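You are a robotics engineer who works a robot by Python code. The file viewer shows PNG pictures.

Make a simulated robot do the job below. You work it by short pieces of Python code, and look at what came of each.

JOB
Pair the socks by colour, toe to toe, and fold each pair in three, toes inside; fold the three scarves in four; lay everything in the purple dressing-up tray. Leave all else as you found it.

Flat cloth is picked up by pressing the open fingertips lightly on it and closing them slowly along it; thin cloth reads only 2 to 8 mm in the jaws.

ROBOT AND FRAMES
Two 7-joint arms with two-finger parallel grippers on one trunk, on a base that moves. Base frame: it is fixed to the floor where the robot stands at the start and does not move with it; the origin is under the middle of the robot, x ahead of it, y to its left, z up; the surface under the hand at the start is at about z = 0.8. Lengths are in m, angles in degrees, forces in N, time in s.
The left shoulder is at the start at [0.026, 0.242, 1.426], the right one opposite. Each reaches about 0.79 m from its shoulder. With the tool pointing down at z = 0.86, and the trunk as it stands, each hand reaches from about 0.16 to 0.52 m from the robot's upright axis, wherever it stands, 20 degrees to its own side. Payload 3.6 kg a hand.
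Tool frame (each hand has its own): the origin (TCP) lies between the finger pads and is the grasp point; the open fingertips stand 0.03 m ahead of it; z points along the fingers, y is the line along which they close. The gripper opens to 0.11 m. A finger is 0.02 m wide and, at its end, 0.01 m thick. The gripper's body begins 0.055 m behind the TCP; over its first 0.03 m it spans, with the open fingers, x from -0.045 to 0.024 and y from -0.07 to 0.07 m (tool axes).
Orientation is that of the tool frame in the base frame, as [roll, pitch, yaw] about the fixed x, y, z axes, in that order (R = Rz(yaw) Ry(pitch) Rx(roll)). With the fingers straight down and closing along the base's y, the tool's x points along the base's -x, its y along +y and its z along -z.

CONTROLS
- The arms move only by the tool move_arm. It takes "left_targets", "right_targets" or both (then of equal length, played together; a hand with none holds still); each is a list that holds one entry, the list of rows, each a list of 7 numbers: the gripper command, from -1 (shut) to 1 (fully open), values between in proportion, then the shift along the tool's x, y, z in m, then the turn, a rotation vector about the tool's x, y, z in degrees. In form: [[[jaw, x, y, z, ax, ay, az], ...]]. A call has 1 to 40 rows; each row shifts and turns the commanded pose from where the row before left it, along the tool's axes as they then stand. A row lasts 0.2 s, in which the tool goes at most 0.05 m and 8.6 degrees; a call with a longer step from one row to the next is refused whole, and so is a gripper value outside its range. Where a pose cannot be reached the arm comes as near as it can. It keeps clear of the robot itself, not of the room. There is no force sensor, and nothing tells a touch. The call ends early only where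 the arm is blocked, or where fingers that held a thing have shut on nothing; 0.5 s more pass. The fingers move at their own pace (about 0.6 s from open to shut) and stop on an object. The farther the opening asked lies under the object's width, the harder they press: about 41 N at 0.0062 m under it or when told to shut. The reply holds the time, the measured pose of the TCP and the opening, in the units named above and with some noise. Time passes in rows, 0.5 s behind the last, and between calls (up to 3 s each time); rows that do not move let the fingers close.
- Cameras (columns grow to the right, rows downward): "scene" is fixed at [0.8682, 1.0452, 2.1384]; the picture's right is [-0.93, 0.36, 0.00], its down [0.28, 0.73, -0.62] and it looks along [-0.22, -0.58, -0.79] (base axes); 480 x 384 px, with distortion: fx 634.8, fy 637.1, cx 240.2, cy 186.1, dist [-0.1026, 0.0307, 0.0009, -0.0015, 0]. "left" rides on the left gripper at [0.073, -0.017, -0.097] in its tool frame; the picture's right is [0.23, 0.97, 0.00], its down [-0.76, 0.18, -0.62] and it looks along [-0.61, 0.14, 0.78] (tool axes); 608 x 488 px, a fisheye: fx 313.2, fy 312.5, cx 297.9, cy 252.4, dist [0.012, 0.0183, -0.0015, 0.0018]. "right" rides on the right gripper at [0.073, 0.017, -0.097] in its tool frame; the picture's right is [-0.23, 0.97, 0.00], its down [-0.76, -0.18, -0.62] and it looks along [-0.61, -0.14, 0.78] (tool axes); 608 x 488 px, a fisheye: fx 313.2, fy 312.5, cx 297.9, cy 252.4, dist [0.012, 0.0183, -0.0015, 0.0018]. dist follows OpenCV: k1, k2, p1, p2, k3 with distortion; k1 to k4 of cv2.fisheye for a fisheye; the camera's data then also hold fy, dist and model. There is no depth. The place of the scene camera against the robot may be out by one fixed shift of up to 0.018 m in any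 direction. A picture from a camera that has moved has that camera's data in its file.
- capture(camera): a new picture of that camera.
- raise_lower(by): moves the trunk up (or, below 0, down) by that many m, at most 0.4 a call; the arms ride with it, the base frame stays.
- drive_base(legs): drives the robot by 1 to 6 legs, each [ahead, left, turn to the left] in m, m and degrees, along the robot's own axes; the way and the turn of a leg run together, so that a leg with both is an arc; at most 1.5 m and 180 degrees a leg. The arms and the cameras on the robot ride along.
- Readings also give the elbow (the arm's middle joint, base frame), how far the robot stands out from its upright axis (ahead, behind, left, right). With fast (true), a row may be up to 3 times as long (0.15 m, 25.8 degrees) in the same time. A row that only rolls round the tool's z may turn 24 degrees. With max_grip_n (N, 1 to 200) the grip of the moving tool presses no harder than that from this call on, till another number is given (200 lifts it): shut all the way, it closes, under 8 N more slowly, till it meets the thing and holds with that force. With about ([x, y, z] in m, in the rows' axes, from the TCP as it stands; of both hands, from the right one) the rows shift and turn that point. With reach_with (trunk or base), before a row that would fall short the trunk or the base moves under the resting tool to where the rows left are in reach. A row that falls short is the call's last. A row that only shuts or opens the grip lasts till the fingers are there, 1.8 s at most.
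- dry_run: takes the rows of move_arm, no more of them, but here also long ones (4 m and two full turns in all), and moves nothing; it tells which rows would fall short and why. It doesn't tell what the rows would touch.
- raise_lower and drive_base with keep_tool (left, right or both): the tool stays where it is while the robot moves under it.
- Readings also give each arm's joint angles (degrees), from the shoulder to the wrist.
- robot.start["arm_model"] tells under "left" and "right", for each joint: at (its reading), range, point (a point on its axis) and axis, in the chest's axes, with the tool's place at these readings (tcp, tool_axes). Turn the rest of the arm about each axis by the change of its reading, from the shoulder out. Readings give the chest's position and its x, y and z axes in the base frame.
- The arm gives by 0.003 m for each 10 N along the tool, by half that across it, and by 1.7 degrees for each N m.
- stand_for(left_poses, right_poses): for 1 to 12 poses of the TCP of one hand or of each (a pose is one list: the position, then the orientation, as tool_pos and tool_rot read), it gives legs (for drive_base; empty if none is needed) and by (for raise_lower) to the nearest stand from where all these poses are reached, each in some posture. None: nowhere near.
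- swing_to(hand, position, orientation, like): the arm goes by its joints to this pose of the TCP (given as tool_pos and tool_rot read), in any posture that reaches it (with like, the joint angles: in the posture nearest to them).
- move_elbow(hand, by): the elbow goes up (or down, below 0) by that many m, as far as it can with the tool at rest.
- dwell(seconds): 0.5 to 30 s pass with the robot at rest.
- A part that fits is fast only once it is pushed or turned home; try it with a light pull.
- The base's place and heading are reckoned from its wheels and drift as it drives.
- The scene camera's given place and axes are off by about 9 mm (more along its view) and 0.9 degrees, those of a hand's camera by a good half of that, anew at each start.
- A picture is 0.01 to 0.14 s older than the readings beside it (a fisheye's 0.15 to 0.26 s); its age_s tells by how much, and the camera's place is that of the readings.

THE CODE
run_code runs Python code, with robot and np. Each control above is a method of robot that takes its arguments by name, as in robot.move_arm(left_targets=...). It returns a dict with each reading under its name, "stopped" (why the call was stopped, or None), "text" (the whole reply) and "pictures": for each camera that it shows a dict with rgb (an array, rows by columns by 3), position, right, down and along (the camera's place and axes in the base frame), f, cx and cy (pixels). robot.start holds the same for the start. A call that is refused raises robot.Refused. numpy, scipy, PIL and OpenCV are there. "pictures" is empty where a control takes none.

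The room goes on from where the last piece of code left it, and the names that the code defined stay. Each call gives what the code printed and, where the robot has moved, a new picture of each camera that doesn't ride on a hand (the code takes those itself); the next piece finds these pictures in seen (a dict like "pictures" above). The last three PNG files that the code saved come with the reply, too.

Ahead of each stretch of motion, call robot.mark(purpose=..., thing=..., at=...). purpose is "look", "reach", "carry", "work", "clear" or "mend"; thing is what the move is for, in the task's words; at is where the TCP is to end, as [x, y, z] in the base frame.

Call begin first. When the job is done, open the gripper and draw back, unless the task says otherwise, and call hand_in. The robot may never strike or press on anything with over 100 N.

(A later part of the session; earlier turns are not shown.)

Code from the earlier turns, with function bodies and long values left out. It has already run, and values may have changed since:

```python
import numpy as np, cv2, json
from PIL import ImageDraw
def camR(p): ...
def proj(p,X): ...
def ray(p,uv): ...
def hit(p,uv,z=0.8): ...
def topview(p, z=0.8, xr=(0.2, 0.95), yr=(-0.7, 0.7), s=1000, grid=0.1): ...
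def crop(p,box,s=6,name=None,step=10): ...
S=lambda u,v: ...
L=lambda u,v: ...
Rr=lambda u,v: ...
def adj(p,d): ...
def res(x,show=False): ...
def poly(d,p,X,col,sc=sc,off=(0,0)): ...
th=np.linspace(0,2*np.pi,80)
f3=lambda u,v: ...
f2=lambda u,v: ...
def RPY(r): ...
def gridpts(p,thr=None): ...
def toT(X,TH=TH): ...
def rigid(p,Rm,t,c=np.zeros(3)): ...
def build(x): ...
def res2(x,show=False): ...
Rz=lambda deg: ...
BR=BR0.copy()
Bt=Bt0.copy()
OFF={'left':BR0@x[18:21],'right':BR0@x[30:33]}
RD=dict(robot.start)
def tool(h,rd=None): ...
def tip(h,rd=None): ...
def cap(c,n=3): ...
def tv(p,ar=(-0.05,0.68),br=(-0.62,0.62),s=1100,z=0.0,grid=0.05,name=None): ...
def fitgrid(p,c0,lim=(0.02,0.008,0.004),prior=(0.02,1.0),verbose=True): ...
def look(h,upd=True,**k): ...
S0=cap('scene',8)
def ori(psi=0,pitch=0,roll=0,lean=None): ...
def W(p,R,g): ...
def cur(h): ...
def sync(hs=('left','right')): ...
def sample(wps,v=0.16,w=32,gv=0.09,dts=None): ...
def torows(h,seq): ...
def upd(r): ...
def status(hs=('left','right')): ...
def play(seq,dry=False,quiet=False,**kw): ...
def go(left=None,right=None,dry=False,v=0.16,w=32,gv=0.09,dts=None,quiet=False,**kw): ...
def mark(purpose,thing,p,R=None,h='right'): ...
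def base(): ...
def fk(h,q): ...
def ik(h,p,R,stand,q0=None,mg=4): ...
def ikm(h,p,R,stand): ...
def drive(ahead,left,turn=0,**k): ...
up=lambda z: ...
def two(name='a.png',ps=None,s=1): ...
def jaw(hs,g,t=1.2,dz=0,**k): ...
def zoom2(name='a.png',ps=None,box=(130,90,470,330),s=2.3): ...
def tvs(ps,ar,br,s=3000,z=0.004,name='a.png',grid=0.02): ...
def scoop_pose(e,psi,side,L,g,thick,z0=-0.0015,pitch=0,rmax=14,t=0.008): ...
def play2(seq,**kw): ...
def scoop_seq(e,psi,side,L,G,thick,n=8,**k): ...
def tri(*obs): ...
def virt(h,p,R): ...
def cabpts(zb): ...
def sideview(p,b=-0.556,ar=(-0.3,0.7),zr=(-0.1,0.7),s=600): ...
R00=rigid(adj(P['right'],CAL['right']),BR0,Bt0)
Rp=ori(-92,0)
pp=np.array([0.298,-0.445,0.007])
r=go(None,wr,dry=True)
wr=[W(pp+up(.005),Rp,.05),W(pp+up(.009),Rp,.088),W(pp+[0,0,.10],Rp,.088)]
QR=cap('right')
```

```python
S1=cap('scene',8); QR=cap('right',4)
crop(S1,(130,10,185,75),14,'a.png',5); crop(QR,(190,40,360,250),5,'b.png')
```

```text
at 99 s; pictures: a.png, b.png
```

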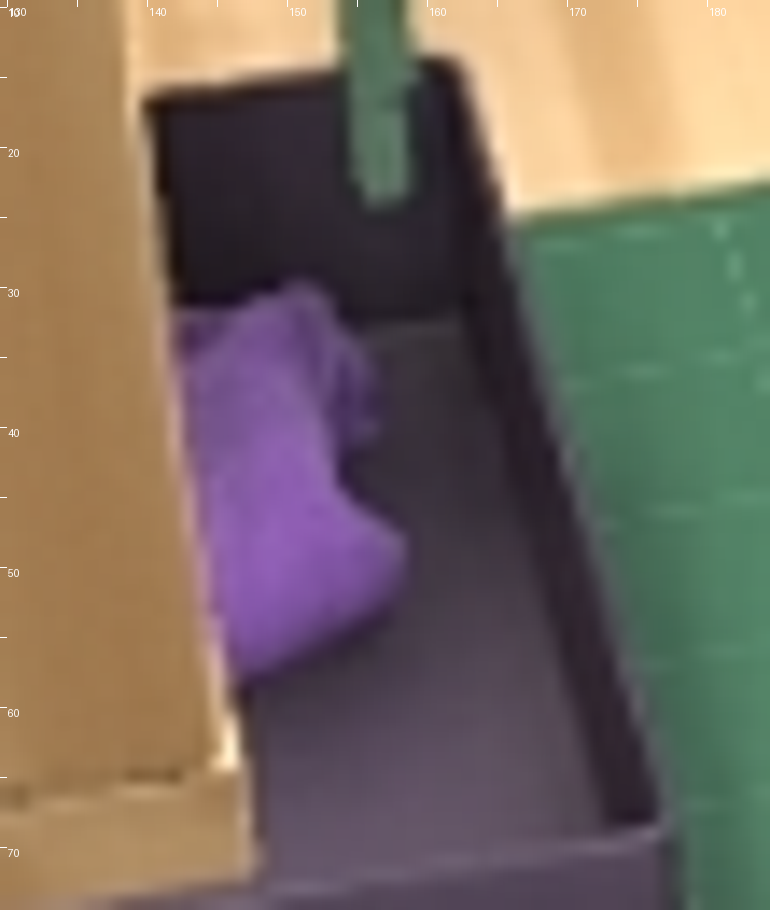

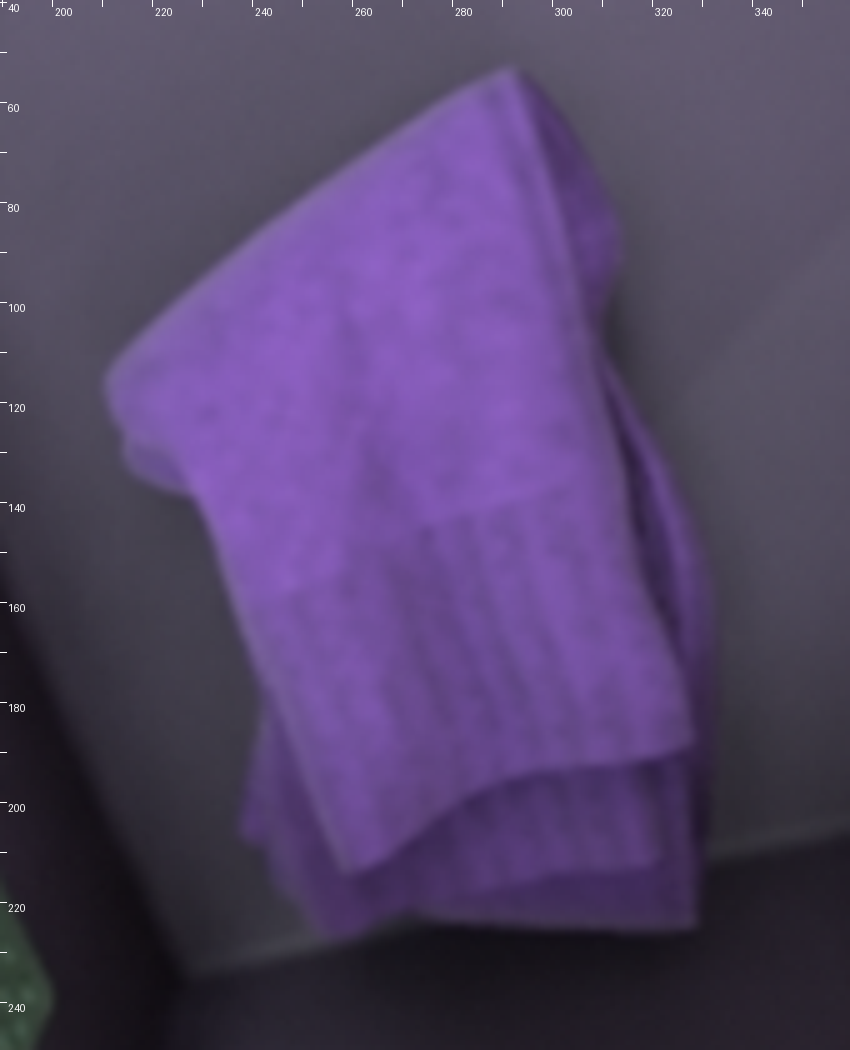

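```python
print(tri((QR,(211,116)),(S1,(158.3,48.5))),tri((QR,(292,53)),(S1,(146,57))),tri((QR,(259,214)),(S1,(150.5,33))),tri((QR,(255,226)),(S1,(151.5,30))),tri((QR,(227,235)),(S1,(162.3,32))))
print(hit(QR,[(227,235),(583,165)],0.007).round(3))
```

```text
(array([ 0.258 , -0.409 ,  0.0309]), np.float64(0.0002)) (array([ 0.3096, -0.3852,  0.0256]), np.float64(0.0088)) (array([ 0.2677, -0.487 ,  0.0336]), np.float64(0.0025)) (array([ 0.2634, -0.4919,  0.0409]), np.float64(0.0023)) (array([ 0.2278, -0.5105,  0.0125]), np.float64(0.0029))
[[ 0.222 -0.516  0.007]
 [ 0.578 -0.517  0.007]]
at 99 s; pictures: none, as the robot has not moved
```

```python
bp=base()[0]; print(bp, BR@np.array(RD['chest position'])+Bt)
box=(260,0,440,310); im=crop(S1,box,4); d_=ImageDraw.Draw(im)
for z,r_,col in[(0.07,0.115,'red'),(0.0,0.105,'yellow'),(-0.13,0.125,'blue'),(-0.28,0.16,'magenta'),(0.25,0.16,'white')]:
    poly(d_,S1,np.c_[bp[0]+r_*np.cos(th),bp[1]+r_*np.sin(th),0*th+z],col,4,np.array(box[:2]))
im.save('a.png')
tvs([S0],(-0.02,0.44),(-0.22,0.17),2600,0.004,'b.png')
```

```text
[-0.21585711 -0.00362734] [-0.19003756 -0.00054337  0.4777    ]
at 99 s; pictures: a.png, b.png
```

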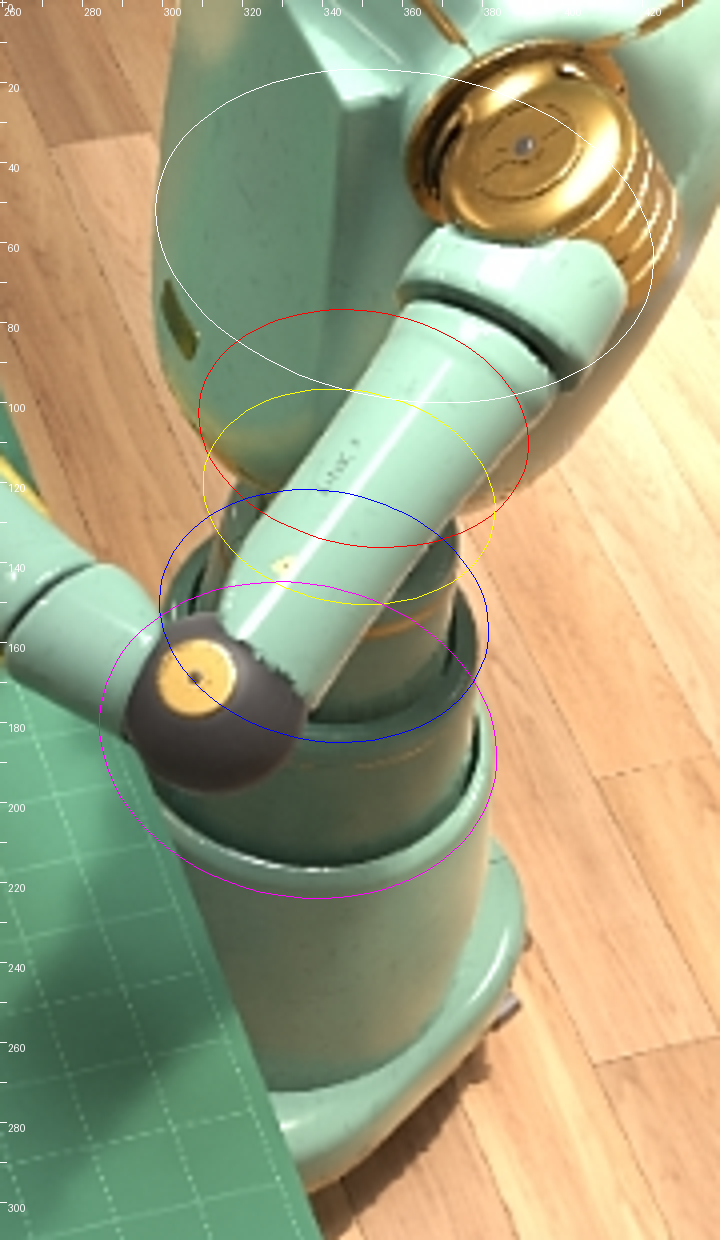

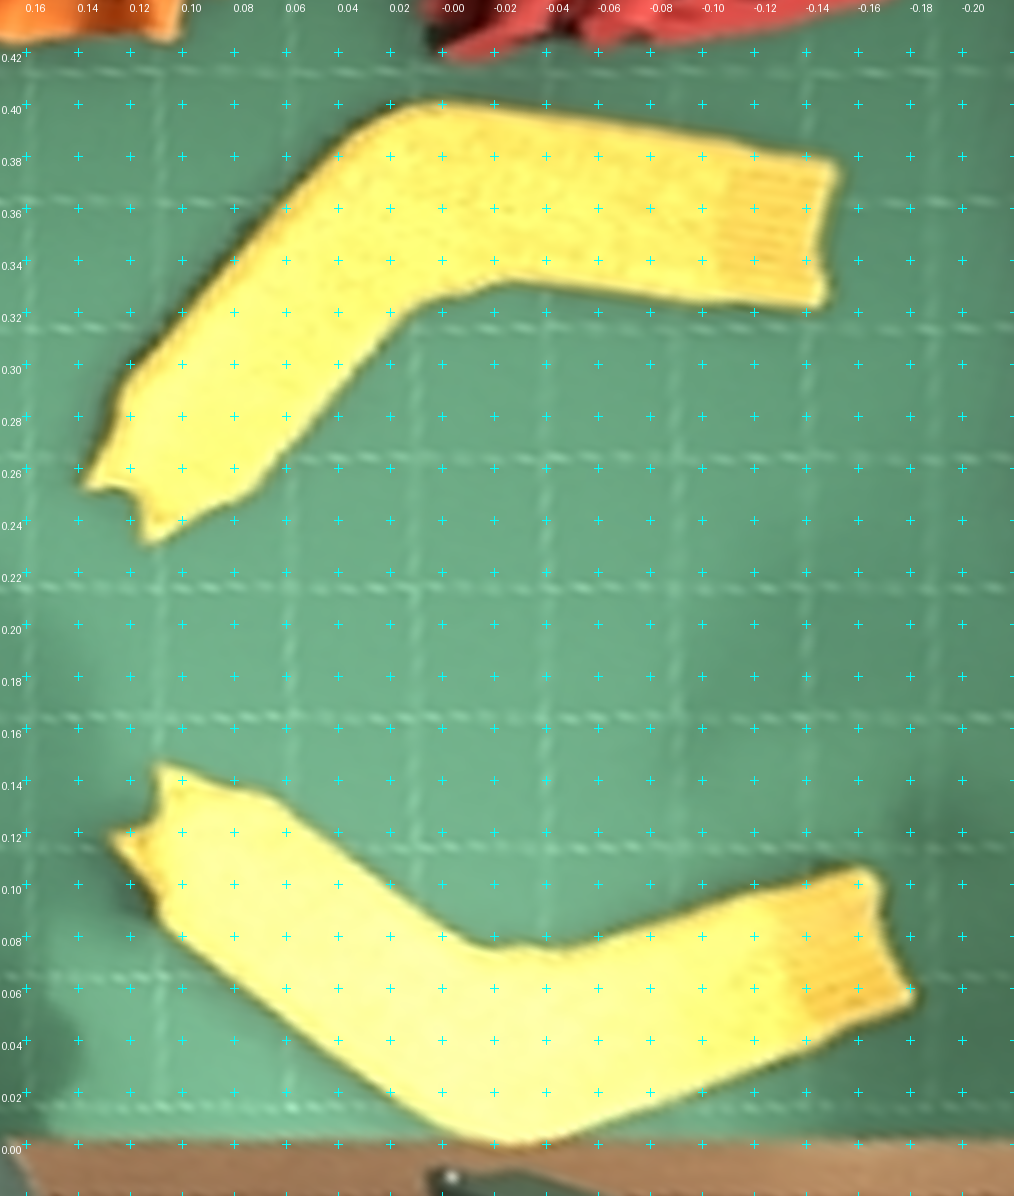

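```python
eL=(0.126,0.111); eR=(0.081,-0.169); psL=-35.4; psR=-160.7
wL=scoop_pose(eL,psL,-1,0.035,0.05,0.003,z0=-0.0005); wR=scoop_pose(eR,psR,-1,0.032,0.046,0.003,z0=-0.0005)
mark('reach','near yellow sock',wR[0],wR[1])
r=drive(0.055,0,0)
wl=[W((0.21,0.14,0.11),ori(0,5,-1),.042),W(wL[0]+[0.02,0.005,.06],ori(-25,0,-3),.05),W(wL[0]+up(.035),wL[1],.05)]
wr=[W((0.26,-0.33,0.125),ori(-112),.075),W(wR[0]+[0.04,-0.02,.085],ori(-148,0,-2),.05),W(wR[0]+up(.035),wR[1],.046)]
r=go(wl,wr,dry=True)
if 'every row' in r['text']:
    go(wl,wr,v=[.18,.2,.12])
    QL=look('left'); QR=look('right'); two(s=1.3); tvs([QL,QR],(-0.02,0.2),(-0.22,0.17),2000,0.003,'b.png')
```

```text
stopped None base (array([-0.16340664, -0.00047796]), np.float64(0.7927208846537184)) t 101.0
16 rows: every row is in reach
t 104.6 rows 15
left tip [0.1193 0.1033 0.0366] err mm [-0.9  0.5  0.4] rot [-0.1  0.1 -0.2] gap 0.0505 elbow [0.06 0.4  0.27] q [43.7, 34.6, -80.0, 120.0, 81.9, -109.8, 80.4]
right tip [ 0.077  -0.1598  0.0363] err mm [-1.   0.7  0.1] rot [0.  0.1 0. ] gap 0.0467 elbow [ 0.08 -0.45  0.34] q [61.1, 46.8, -107.5, 131.5, -161.2, 87.9, 49.2]
left grid n [1889 1955] dt mm [-0.7  0.4  1. ] +- [0. 0. 0.] rot [ 0.14 -0.21  0.06] inl 0.92
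right grid n [1593 1584] dt mm [ 0.3 -1.4  0.2] +- [0. 0. 0.] rot [ 0.71 -0.36  0.18] inl 0.92
at 105 s; pictures: scene, a.png, b.png
```

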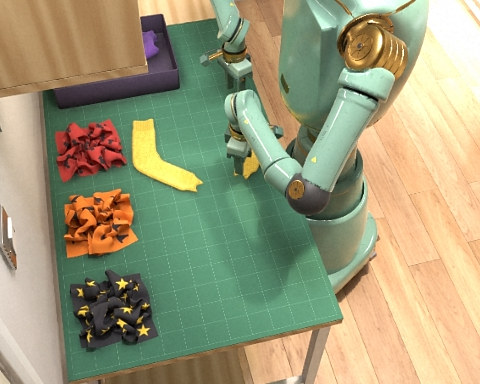

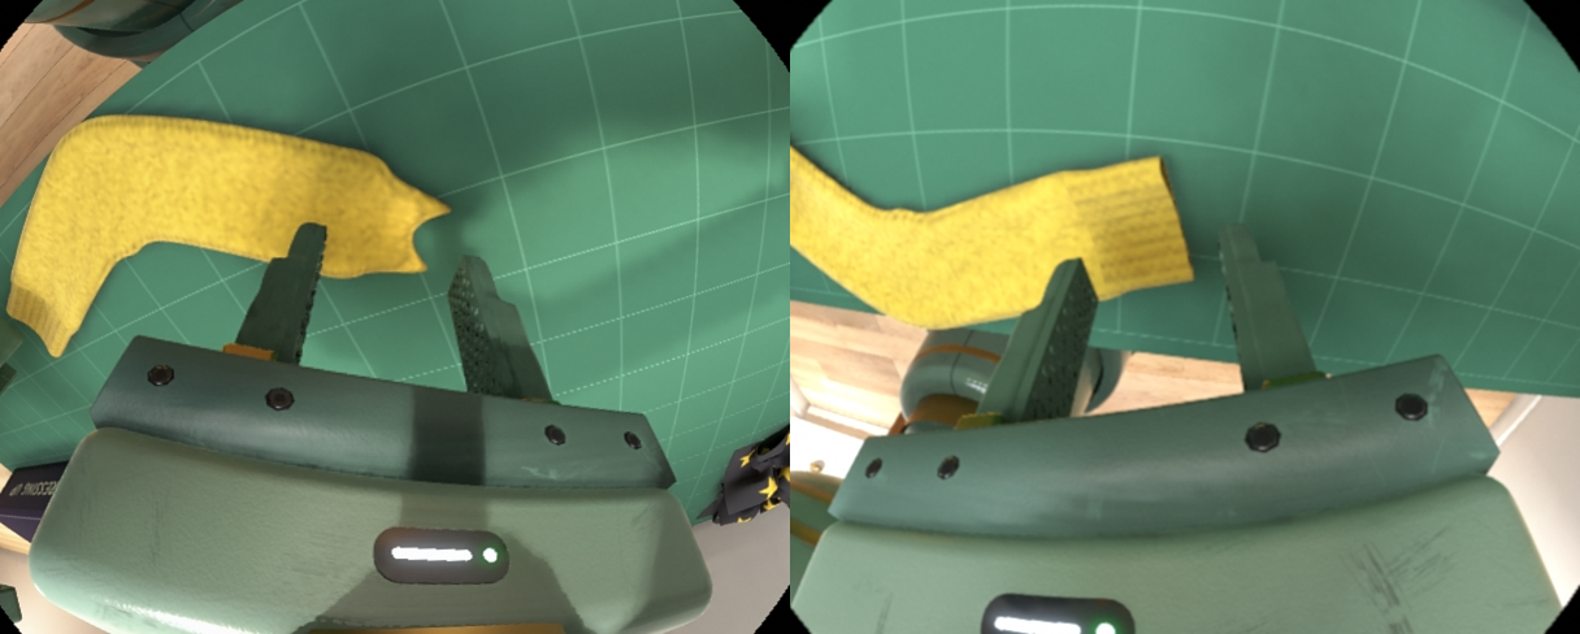

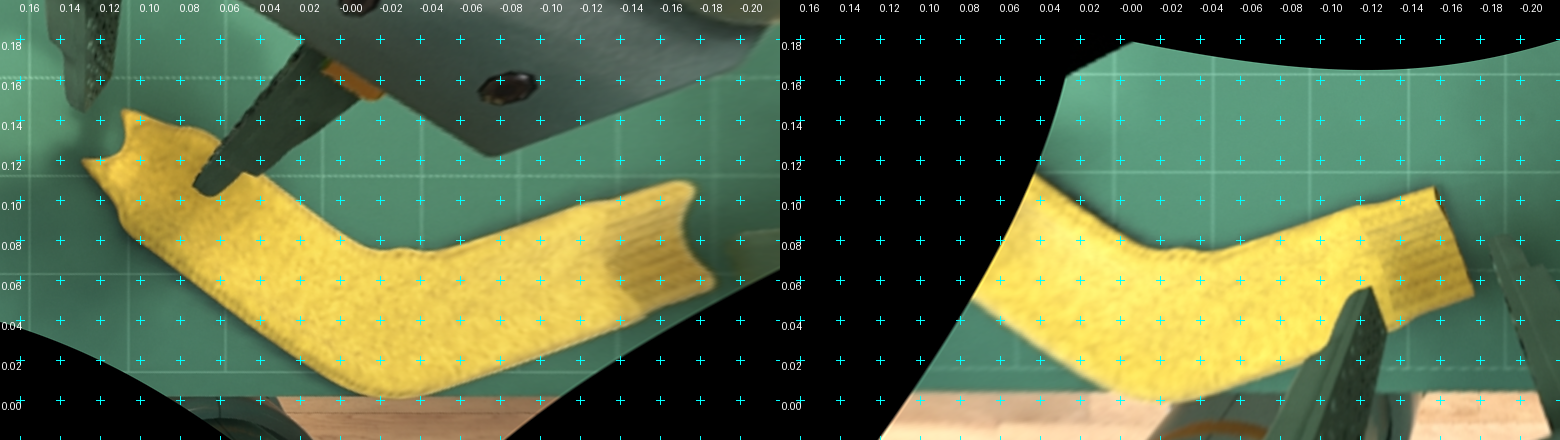

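```python
eR=(0.080,-0.167)
wL=scoop_pose(eL,psL,-1,0.035,0.05,0.003,z0=-0.0005); wR=scoop_pose(eR,psR,-1,0.032,0.046,0.003,z0=-0.0005)
def scoop_seq(e,psi,side,L,G,thick,n=7,**k):
    gs=np.linspace(G,0.006,n+1)[1:]; sq=[scoop_pose(e,psi,side,L,g,thick,**k) for g in gs]
    p,R,_=sq[-1]; return sq+[W(p+up(.0012),R,0)]
s1=sample({'left':[wL],'right':[wR]},v=0.06)
s2_={'left':scoop_seq(eL,psL,-1,0.035,0.05,0.003,z0=-0.0005,rmax=8),'right':scoop_seq(eR,psR,-1,0.032,0.046,0.003,z0=-0.0005,rmax=8)}
r=play({h:s1[h]+s2_[h] for h in s1},dry=True)
if 'every row' in r['text']:
    play(s1); mark('work','toe and cuff of the near yellow sock',s2_['right'][-1][0],s2_['right'][-1][1]); play2(s2_)
    QL=cap('left'); QR=cap('right'); zoom2()
```

```text
13 rows: every row is in reach
t 105.9 rows 5
left tip [0.1195 0.1035 0.0038] err mm [-0.7  0.6  2.6] rot [-0.3  0.   0.1] gap 0.0505 elbow [0.05 0.39 0.26] q [40.4, 33.5, -80.4, 114.5, 75.6, -104.4, 74.5]
right tip [ 0.0766 -0.1584  0.0034] err mm [-0.4  0.1  2.2] rot [-0.3  0.2 -0.1] gap 0.0469 elbow [ 0.07 -0.44  0.32] q [57.1, 44.7, -107.9, 125.7, -163.3, 84.3, 49.6]
t 108.0
left tip [0.1069 0.0853 0.0045] err mm [-0.6  0.3  1.2] rot [ 0.1 -0.3  0.3] gap 0.0029 elbow [0.04 0.39 0.25] q [39.0, 33.2, -79.3, 114.6, 76.5, -100.2, 71.6]
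right tip [ 0.07   -0.1392  0.0043] err mm [-0.4  0.4  1.1] rot [-0.1 -0.1  0. ] gap 0.0042 elbow [ 0.07 -0.44  0.32] q [56.0, 44.5, -106.8, 125.4, -159.6, 79.1, 50.4]
at 108 s; pictures: scene, a.png
```

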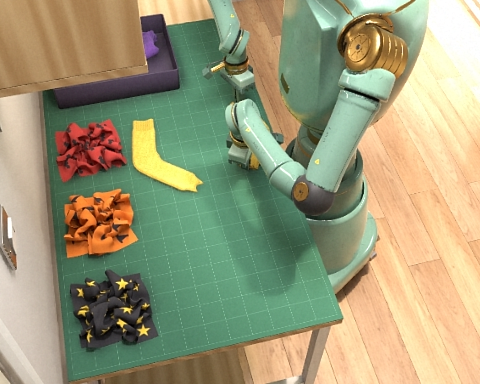

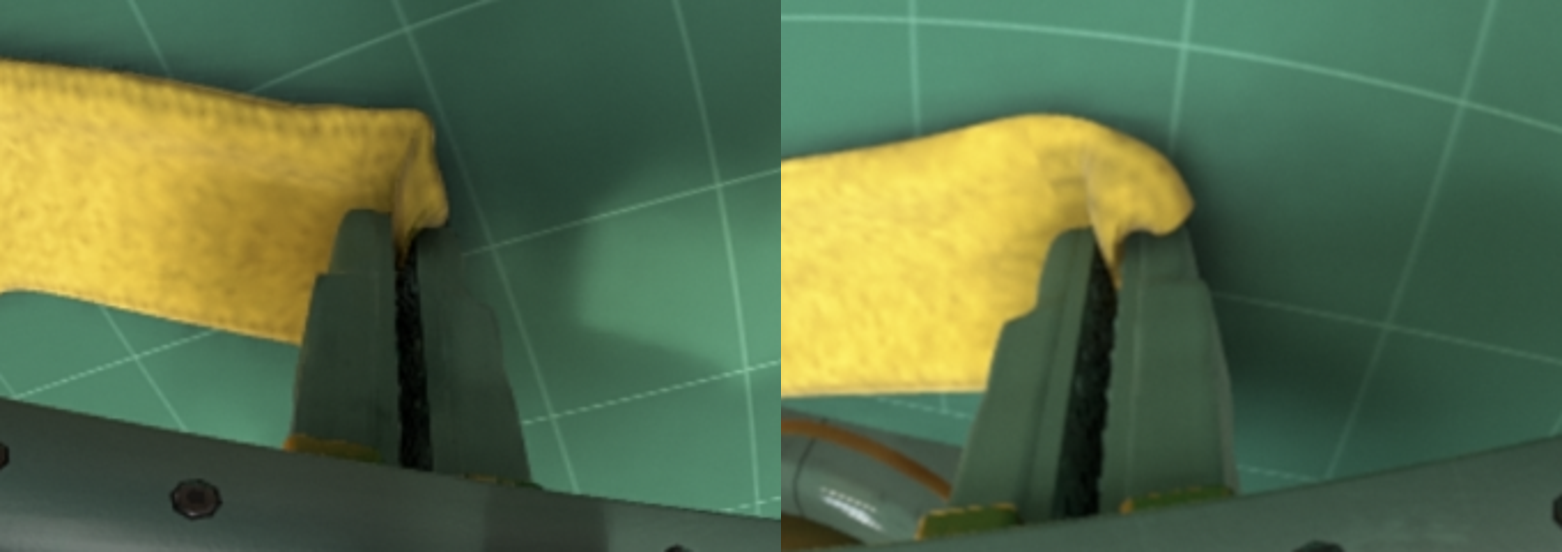

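```python
wl=[W((0.115,0.075,0.06),ori(-42,lean=(15,-100)),0),W((0.19,0.068,0.14),ori(-70,lean=(30,-90)),0),W((0.27,0.078,0.15),ori(-105,lean=(32,-80)),0),W((0.300,0.088,0.11),ori(-128,lean=(25,-65)),0)]
wr=[W((0.085,-0.13,0.06),ori(-150,lean=(15,90)),0),W((0.19,-0.11,0.14),ori(-105,lean=(30,90)),0),W((0.30,-0.10,0.15),ori(-55,lean=(32,95)),0),W((0.372,-0.105,0.11),ori(-14,lean=(25,95)),0)]
mark('carry','near yellow sock, turned over, onto its mate',(0.354,-0.114,0.012))
r=go(wl,wr,dry=True,v=.12,w=38)
if 'every row' in r['text']:
    go(wl,wr,v=.12,w=38)
    QL=look('left',False); QR=look('right',False); two(s=1.3); S1=cap('scene'); crop(S1,(100,50,240,220),6,'b.png')
```

```text
23 rows: every row is in reach
t 113.2 rows 23
left tip [0.2995 0.0888 0.1108] err mm [-0.5  0.8  0.8] rot [-0.1 -0.1  0.2] gap 0.0029 elbow [0.08 0.4  0.3 ] q [49.8, 35.4, -61.8, 103.3, 83.9, -84.8, -47.7]
right tip [ 0.3715 -0.105   0.1106] err mm [-0.5 -0.   0.6] rot [ 0.1 -0.2 -0. ] gap 0.004 elbow [ 0.17 -0.37  0.41] q [82.4, 29.7, -101.8, 72.7, -90.1, 64.8, -148.6]
left grid n [1725 1556] dt mm [ 3.1  0.4 -2. ] +- [0.1 0.1 0. ] rot [-0.22  0.3   0.5 ] inl 0.98
right grid n [1642 1486] dt mm [-2.5  0.8  0.4] +- [0.1 0.1 0.1] rot [-0.14 -0.05  0.42] inl 0.91
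at 113 s; pictures: scene, a.png, b.png
```

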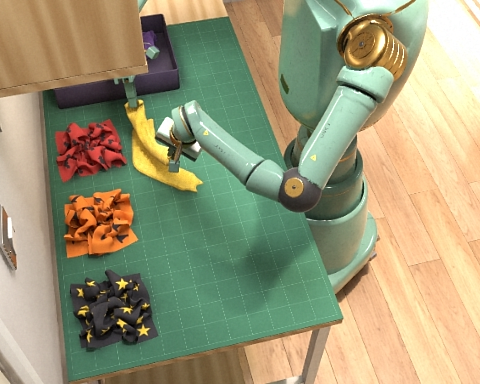

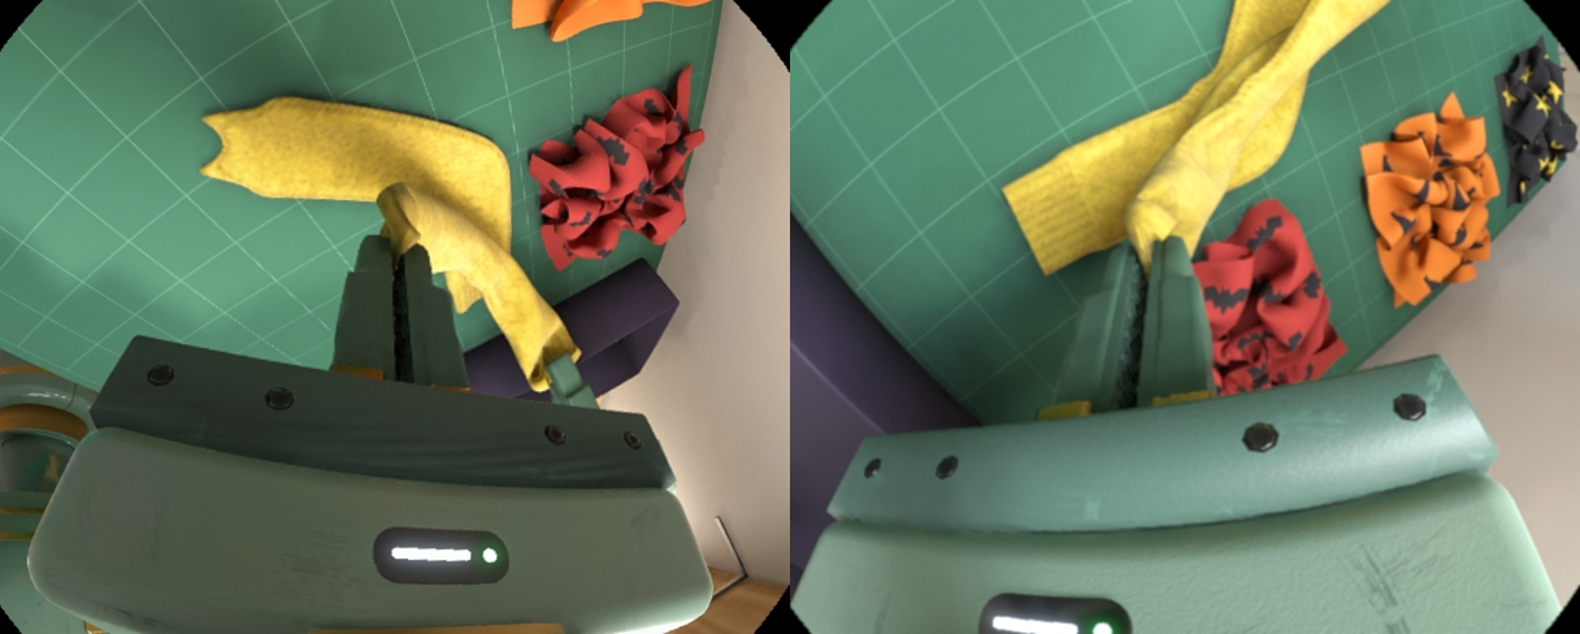

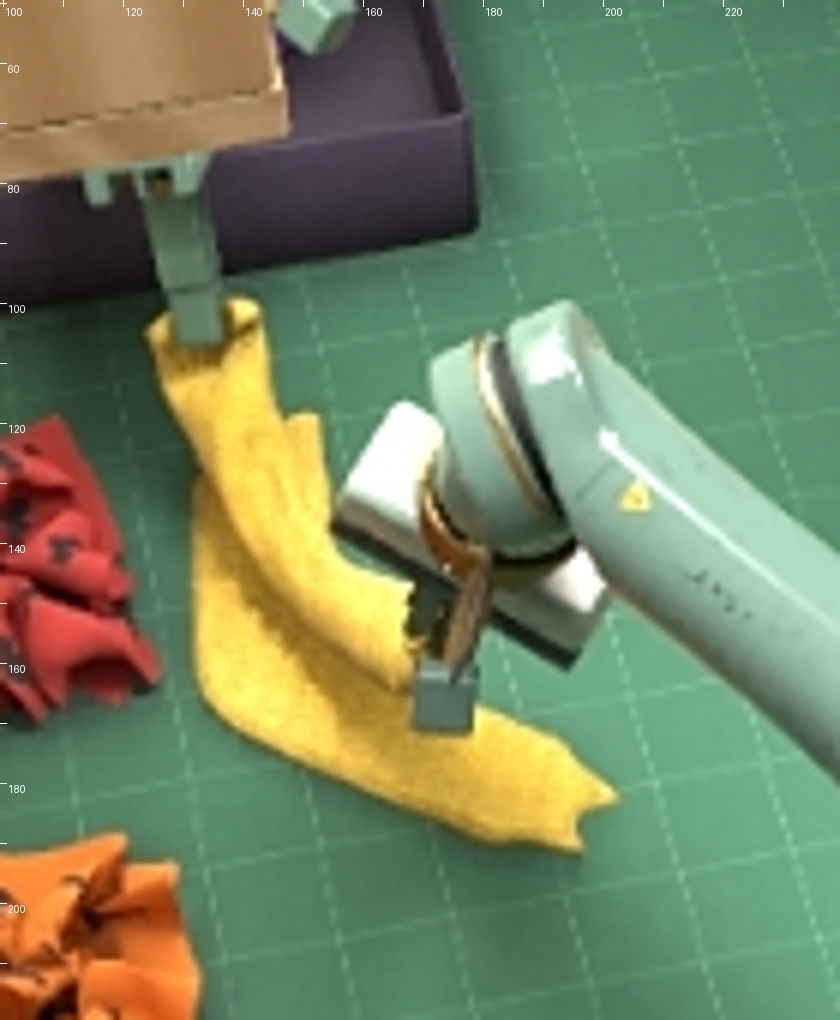

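```python
crop(QR,(220,0,480,220),5,'a.png'); crop(QL,(270,110,480,320),5,'b.png'); crop(cap('scene',8),(115,90,190,180),11,'c.png')
```

```text
at 113 s; pictures: a.png, b.png, c.png
```

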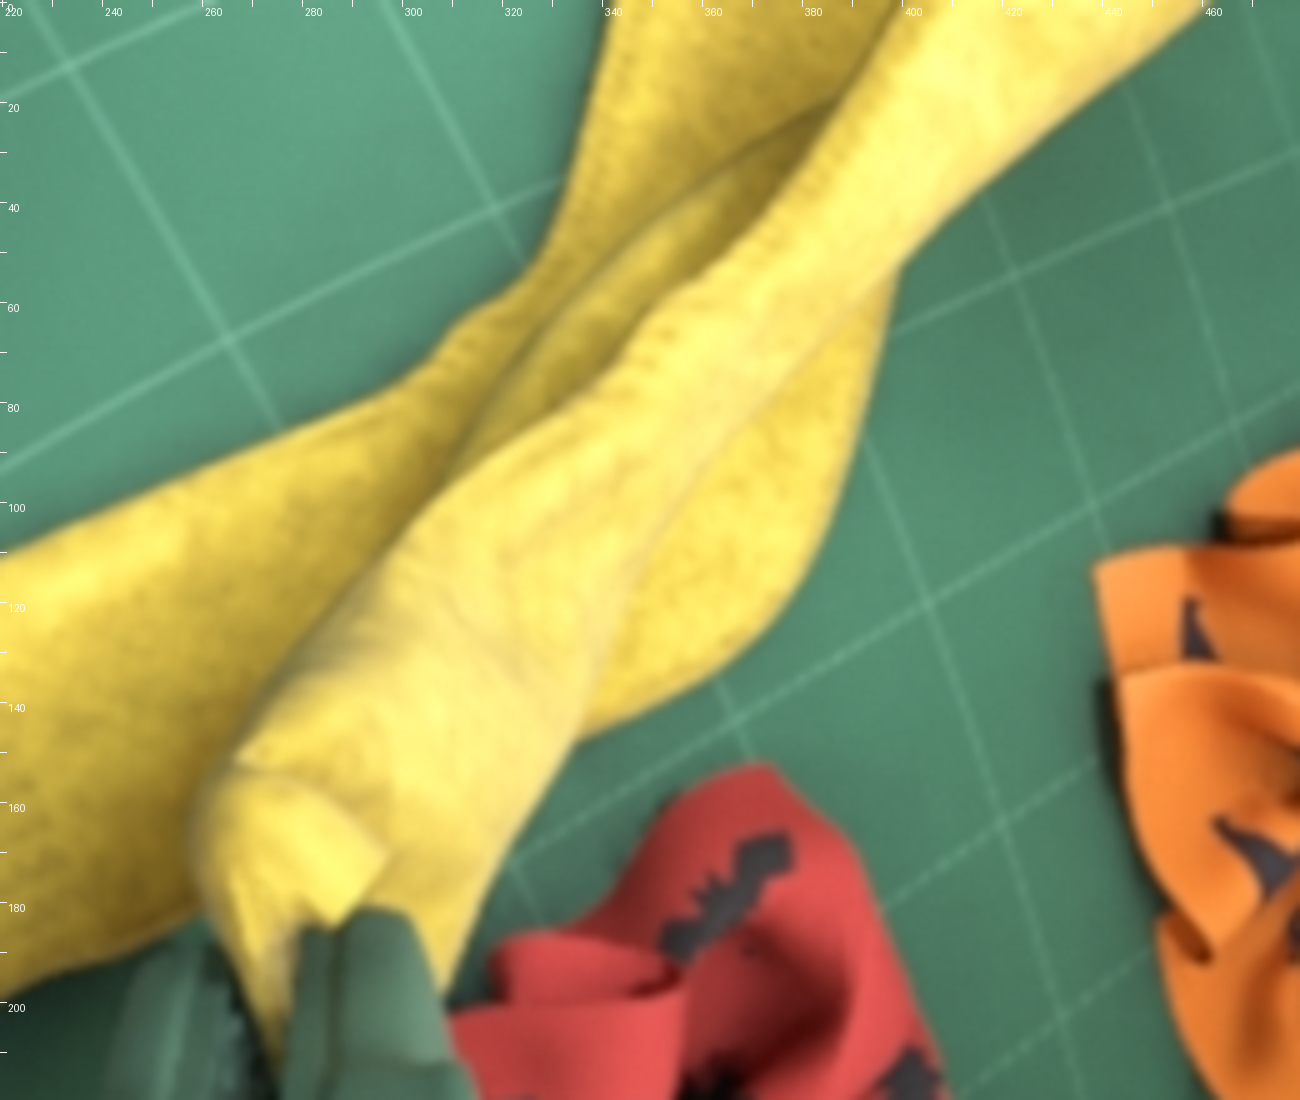

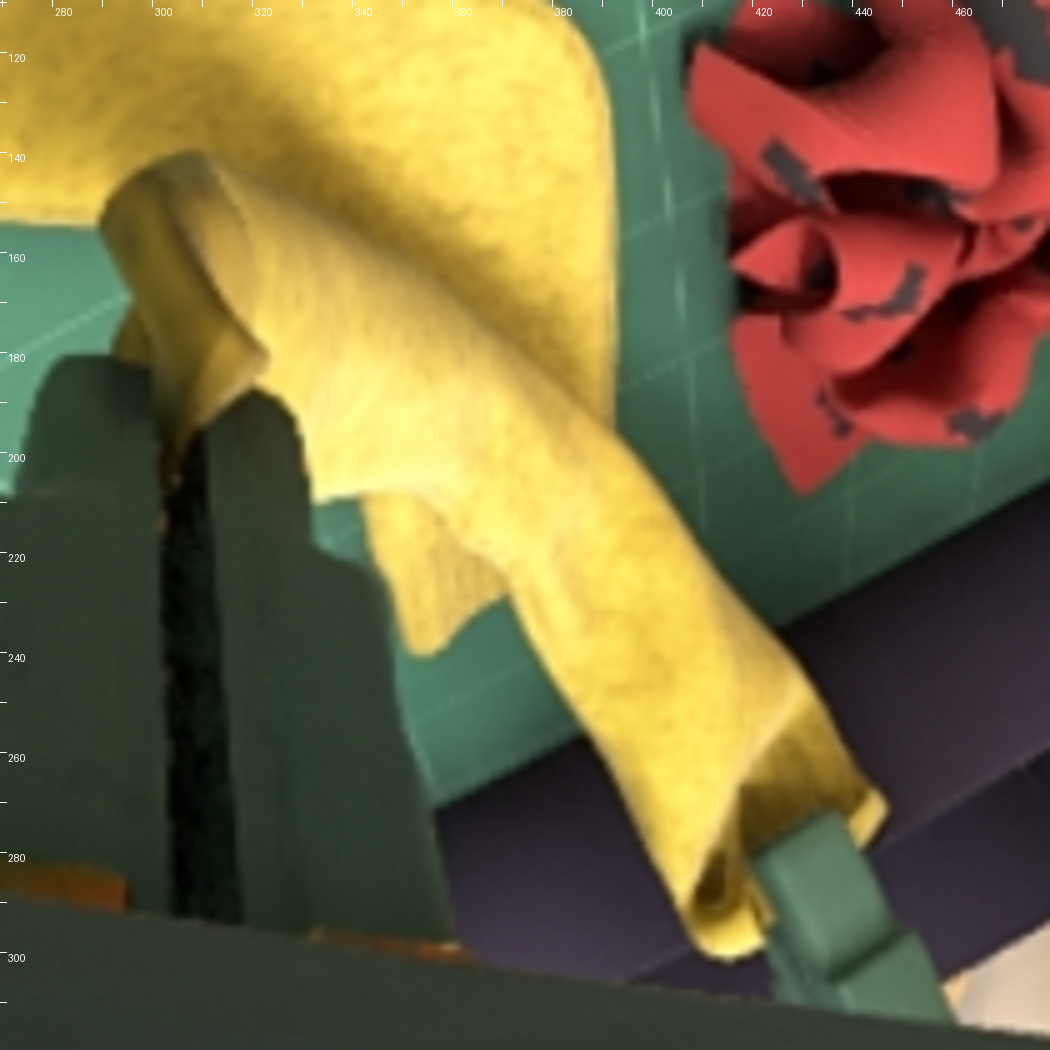

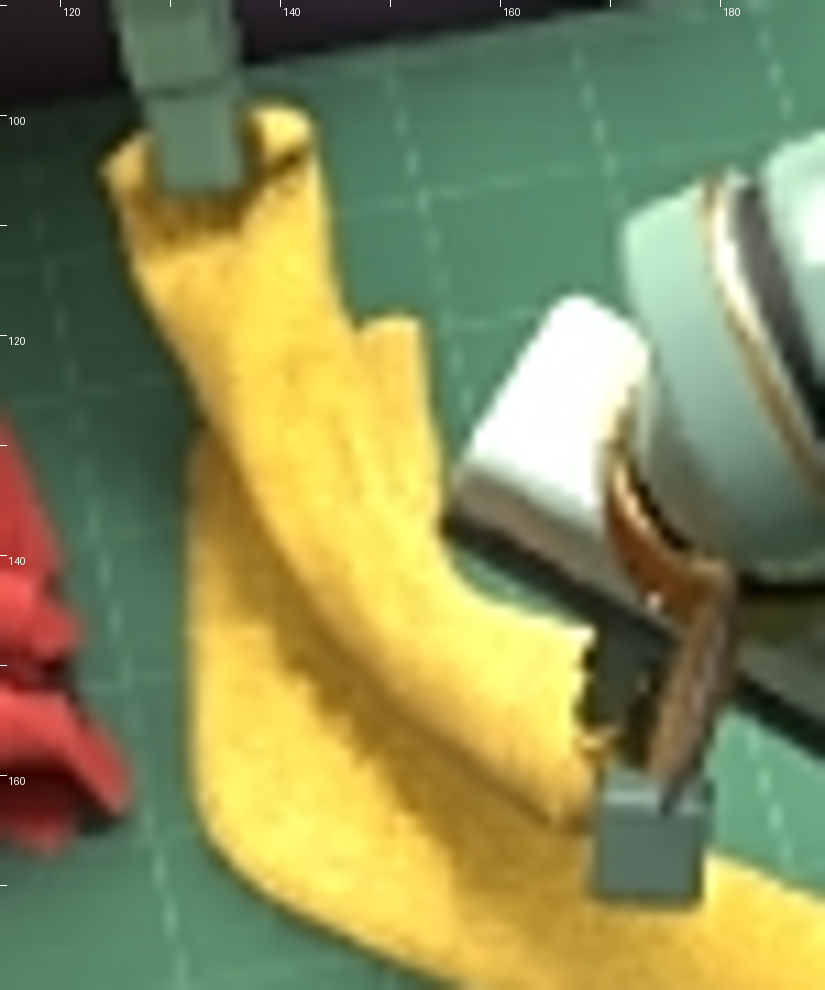

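```python
OFF['left']+=[0.003,0.0004,-0.002]; OFF['right']+=[-0.002,0.0008,0.0004]
wl=[W((0.348,0.103,0.115),ori(-130,lean=(25,-45)),0),W((0.348,0.103,0.08),ori(-131,lean=(25,-40)),0),W((0.305,0.097,0.05),ori(-132,lean=(20,-35)),0),W((0.279,0.093,0.02),ori(-132,lean=(12,-40)),0)]
wr=[W((0.422,-0.092,0.115),ori(-10,lean=(25,60)),0),W((0.422,-0.092,0.08),ori(-8,lean=(25,55)),0),W((0.382,-0.104,0.05),ori(-7,lean=(20,55)),0),W((0.356,-0.111,0.02),ori(-7,lean=(12,70)),0)]
r=go(wl,wr,dry=True,v=.08)
if 'every row' in r['text']:
    go(wl,wr,v=.08)
    QL=look('left',False); QR=look('right',False); two(s=1.3); S1=cap('scene'); crop(S1,(100,80,220,210),8,'b.png')
```

```text
14 rows: every row is in reach
t 116.4 rows 14
left tip [0.2785 0.0922 0.0206] err mm [-0.5 -0.8  0.6] rot [-0.   0.2 -0. ] gap 0.0029 elbow [0.08 0.36 0.27] q [45.8, 27.4, -69.4, 95.7, 70.7, -92.3, -43.7]
right tip [ 0.3557 -0.1106  0.0204] err mm [-0.3  0.4  0.4] rot [ 0.2 -0.2  0.2] gap 0.004 elbow [ 0.17 -0.34  0.38] q [78.7, 22.9, -111.9, 72.1, -107.4, 55.7, -135.5]
left grid n [1642 1401] dt mm [0.9 0.7 3.7] +- [0. 0. 0.] rot [-0.56 -0.47  0.02] inl 0.83
right grid n [1156 1106] dt mm [0.9 1.4 1.8] +- [0. 0. 0.] rot [ 0.35 -0.68  0.32] inl 0.88
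at 116 s; pictures: scene, a.png, b.png
```

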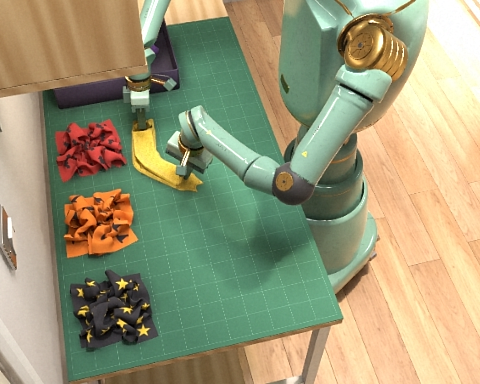

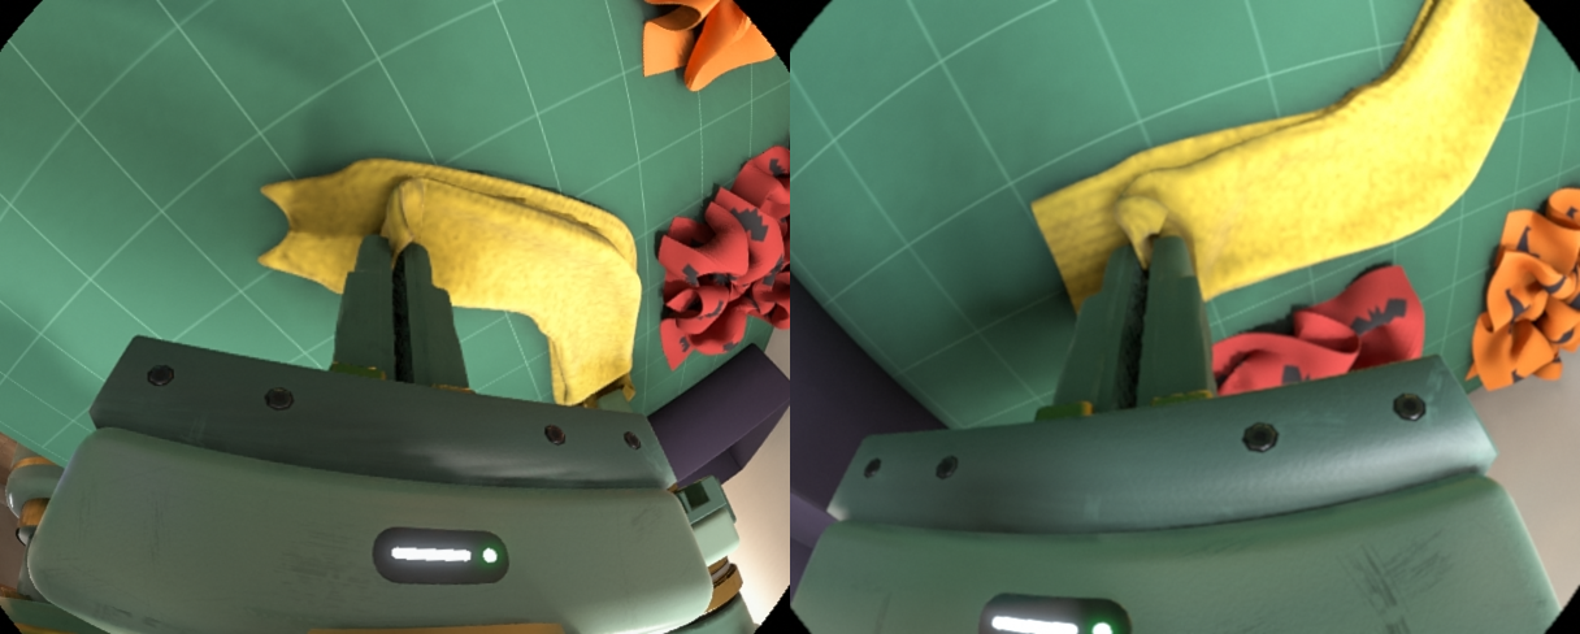

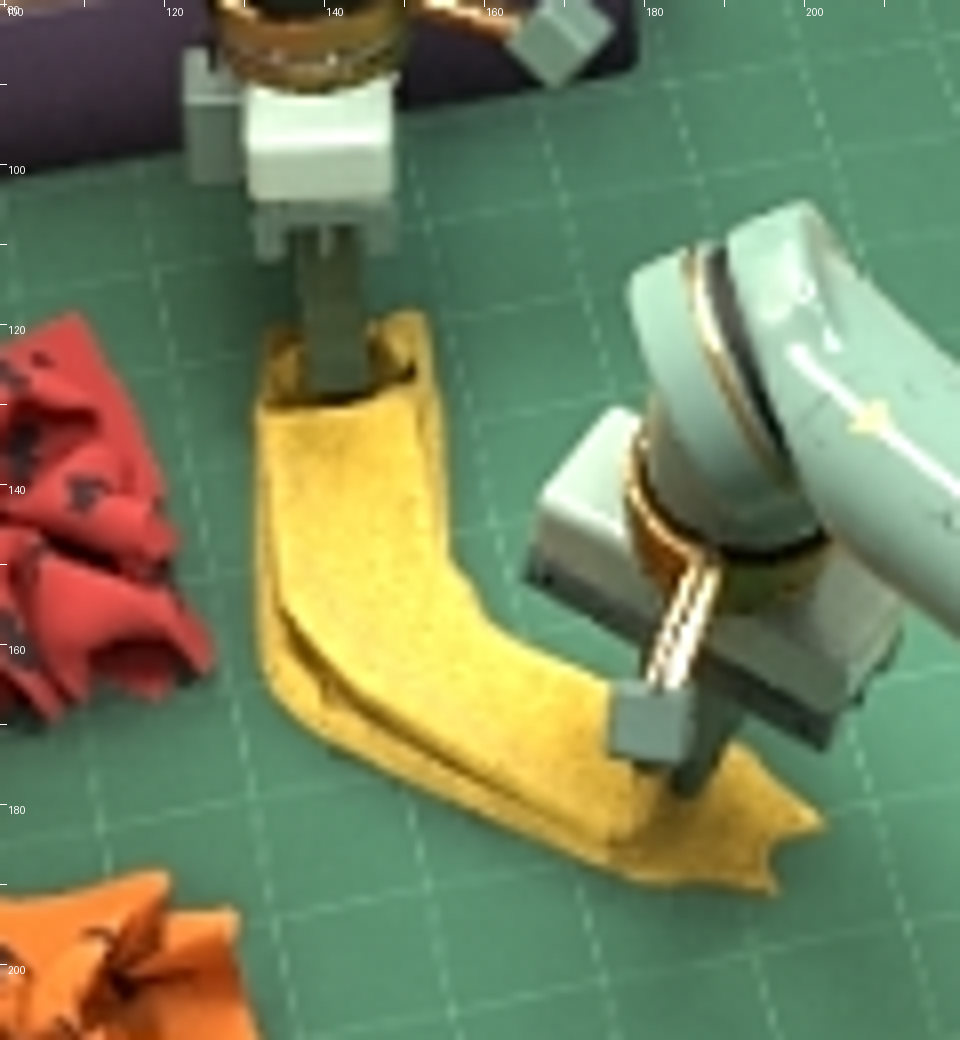

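```python
OFF['left']+=[0.0009,0.0007,0.003]; OFF['right']+=[0.0009,0.0014,0.0015]
uL=np.array([-0.745,0.667,0]); uR=np.array([-0.12,-0.993,0])   # outward directions
pL=np.array([0.278,0.094,0]); pR=np.array([0.355,-0.113,0])
mark('clear','yellow pair',pR+up(.015))
wl=[W(pL+up(.012),ori(-132,0,8),0),W(pL+uL*0.008+up(.016),ori(-132,0,0),.046)]
wr=[W(pR+up(.012),ori(-7,4,8),0),W(pR+uR*0.008+up(.016),ori(-7,4,0),.046)]
go(wl,wr,v=0.05,w=25,gv=0.06)
QL=cap('left'); QR=cap('right'); zoom2()
```

```text
t 118.3 rows 7
left tip [0.2715 0.0991 0.016 ] err mm [-0.5 -0.2  0. ] rot [ 0.1 -0.  -0.1] gap 0.0458 elbow [0.1  0.33 0.27] q [50.3, 21.9, -72.0, 86.6, 82.7, -104.5, -40.3]
right tip [ 0.3539 -0.1207  0.0162] err mm [-0.1  0.3  0.2] rot [0.1 0.  0.1] gap 0.046 elbow [ 0.18 -0.3   0.39] q [81.7, 16.7, -118.4, 69.8, -113.1, 63.5, -130.3]
at 118 s; pictures: scene, a.png
```

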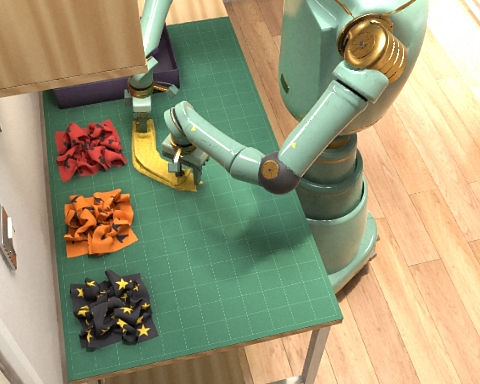

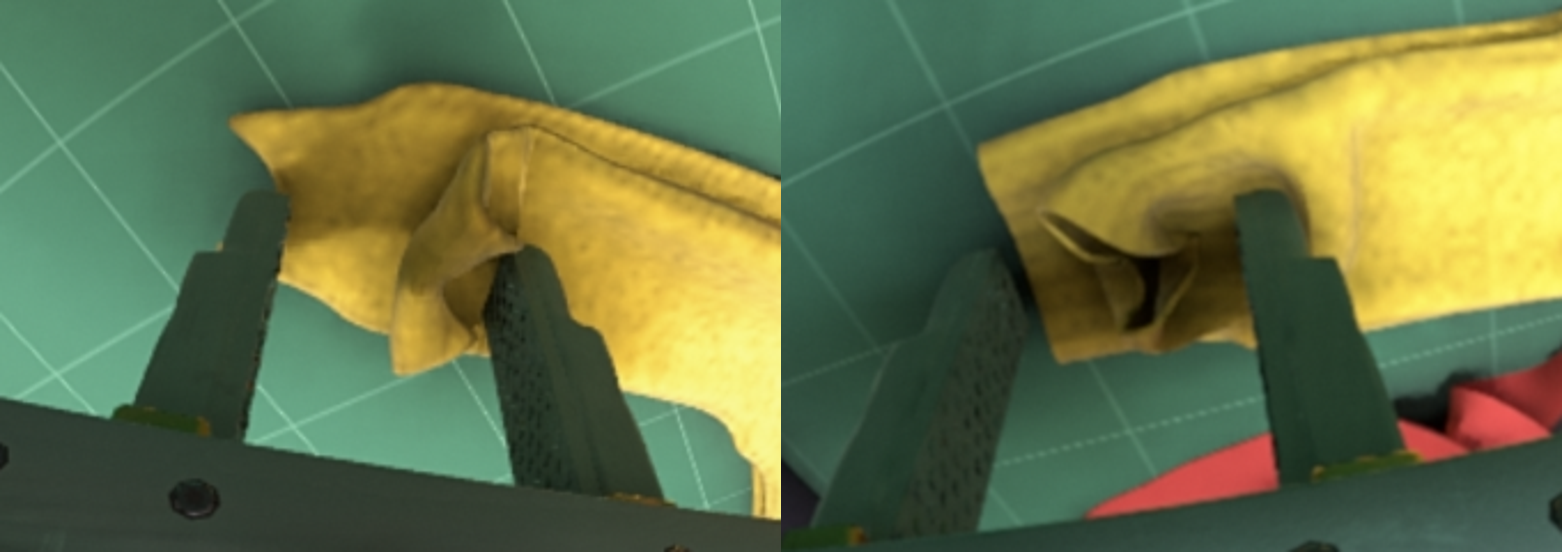

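```python
mark('work','smooth the ends of the yellow pair',pR+uR*0.055+up(.012))
RL=ori(-132,0,-3); RR=ori(-7,4,-3)
wl=[W(pL+uL*0.009+up(.012),RL,.046),W(pL+uL*0.035+up(.0115),RL,.046),W(pL+uL*0.058+up(.011),RL,.046),W(pL+uL*0.058+up(.045),RL,.052)]
wr=[W(pR+uR*0.010+up(.013),RR,.046),W(pR+uR*0.035+up(.013),RR,.046),W(pR+uR*0.056+up(.0125),RR,.046),W(pR+uR*0.06+up(.045),RR,.052)]
go(wl,wr,v=[.04,.05,.05,.08])
QL=look('left'); QR=look('right'); two(s=1.3); S1=cap('scene'); tvs([QL,QR],(0.2,0.42),(-0.2,0.17),2100,0.005,'b.png')
```

```text
t 120.7 rows 10
left tip [0.2346 0.1325 0.0451] err mm [-0.2 -0.1  0.1] rot [-0.1 -0.1 -0.1] gap 0.0517 elbow [0.09 0.38 0.29] q [51.4, 30.1, -73.5, 99.7, 90.5, -111.6, -31.6]
right tip [ 0.347  -0.1724  0.0449] err mm [-0.8  0.2 -0.1] rot [-0.1 -0.1  0.2] gap 0.0521 elbow [ 0.18 -0.34  0.42] q [87.5, 24.3, -121.2, 79.3, -114.5, 66.1, -129.8]
left grid n [2056 1775] dt mm [-1.2 -0.3 -2.2] +- [0. 0. 0.] rot [-0.05  0.07  0.09] inl 0.93
right grid n [1083 1019] dt mm [-1.3 -0.4 -1.9] +- [0. 0. 0.] rot [-0.15 -0.26  0.32] inl 0.9
at 121 s; pictures: scene, a.png, b.png
```

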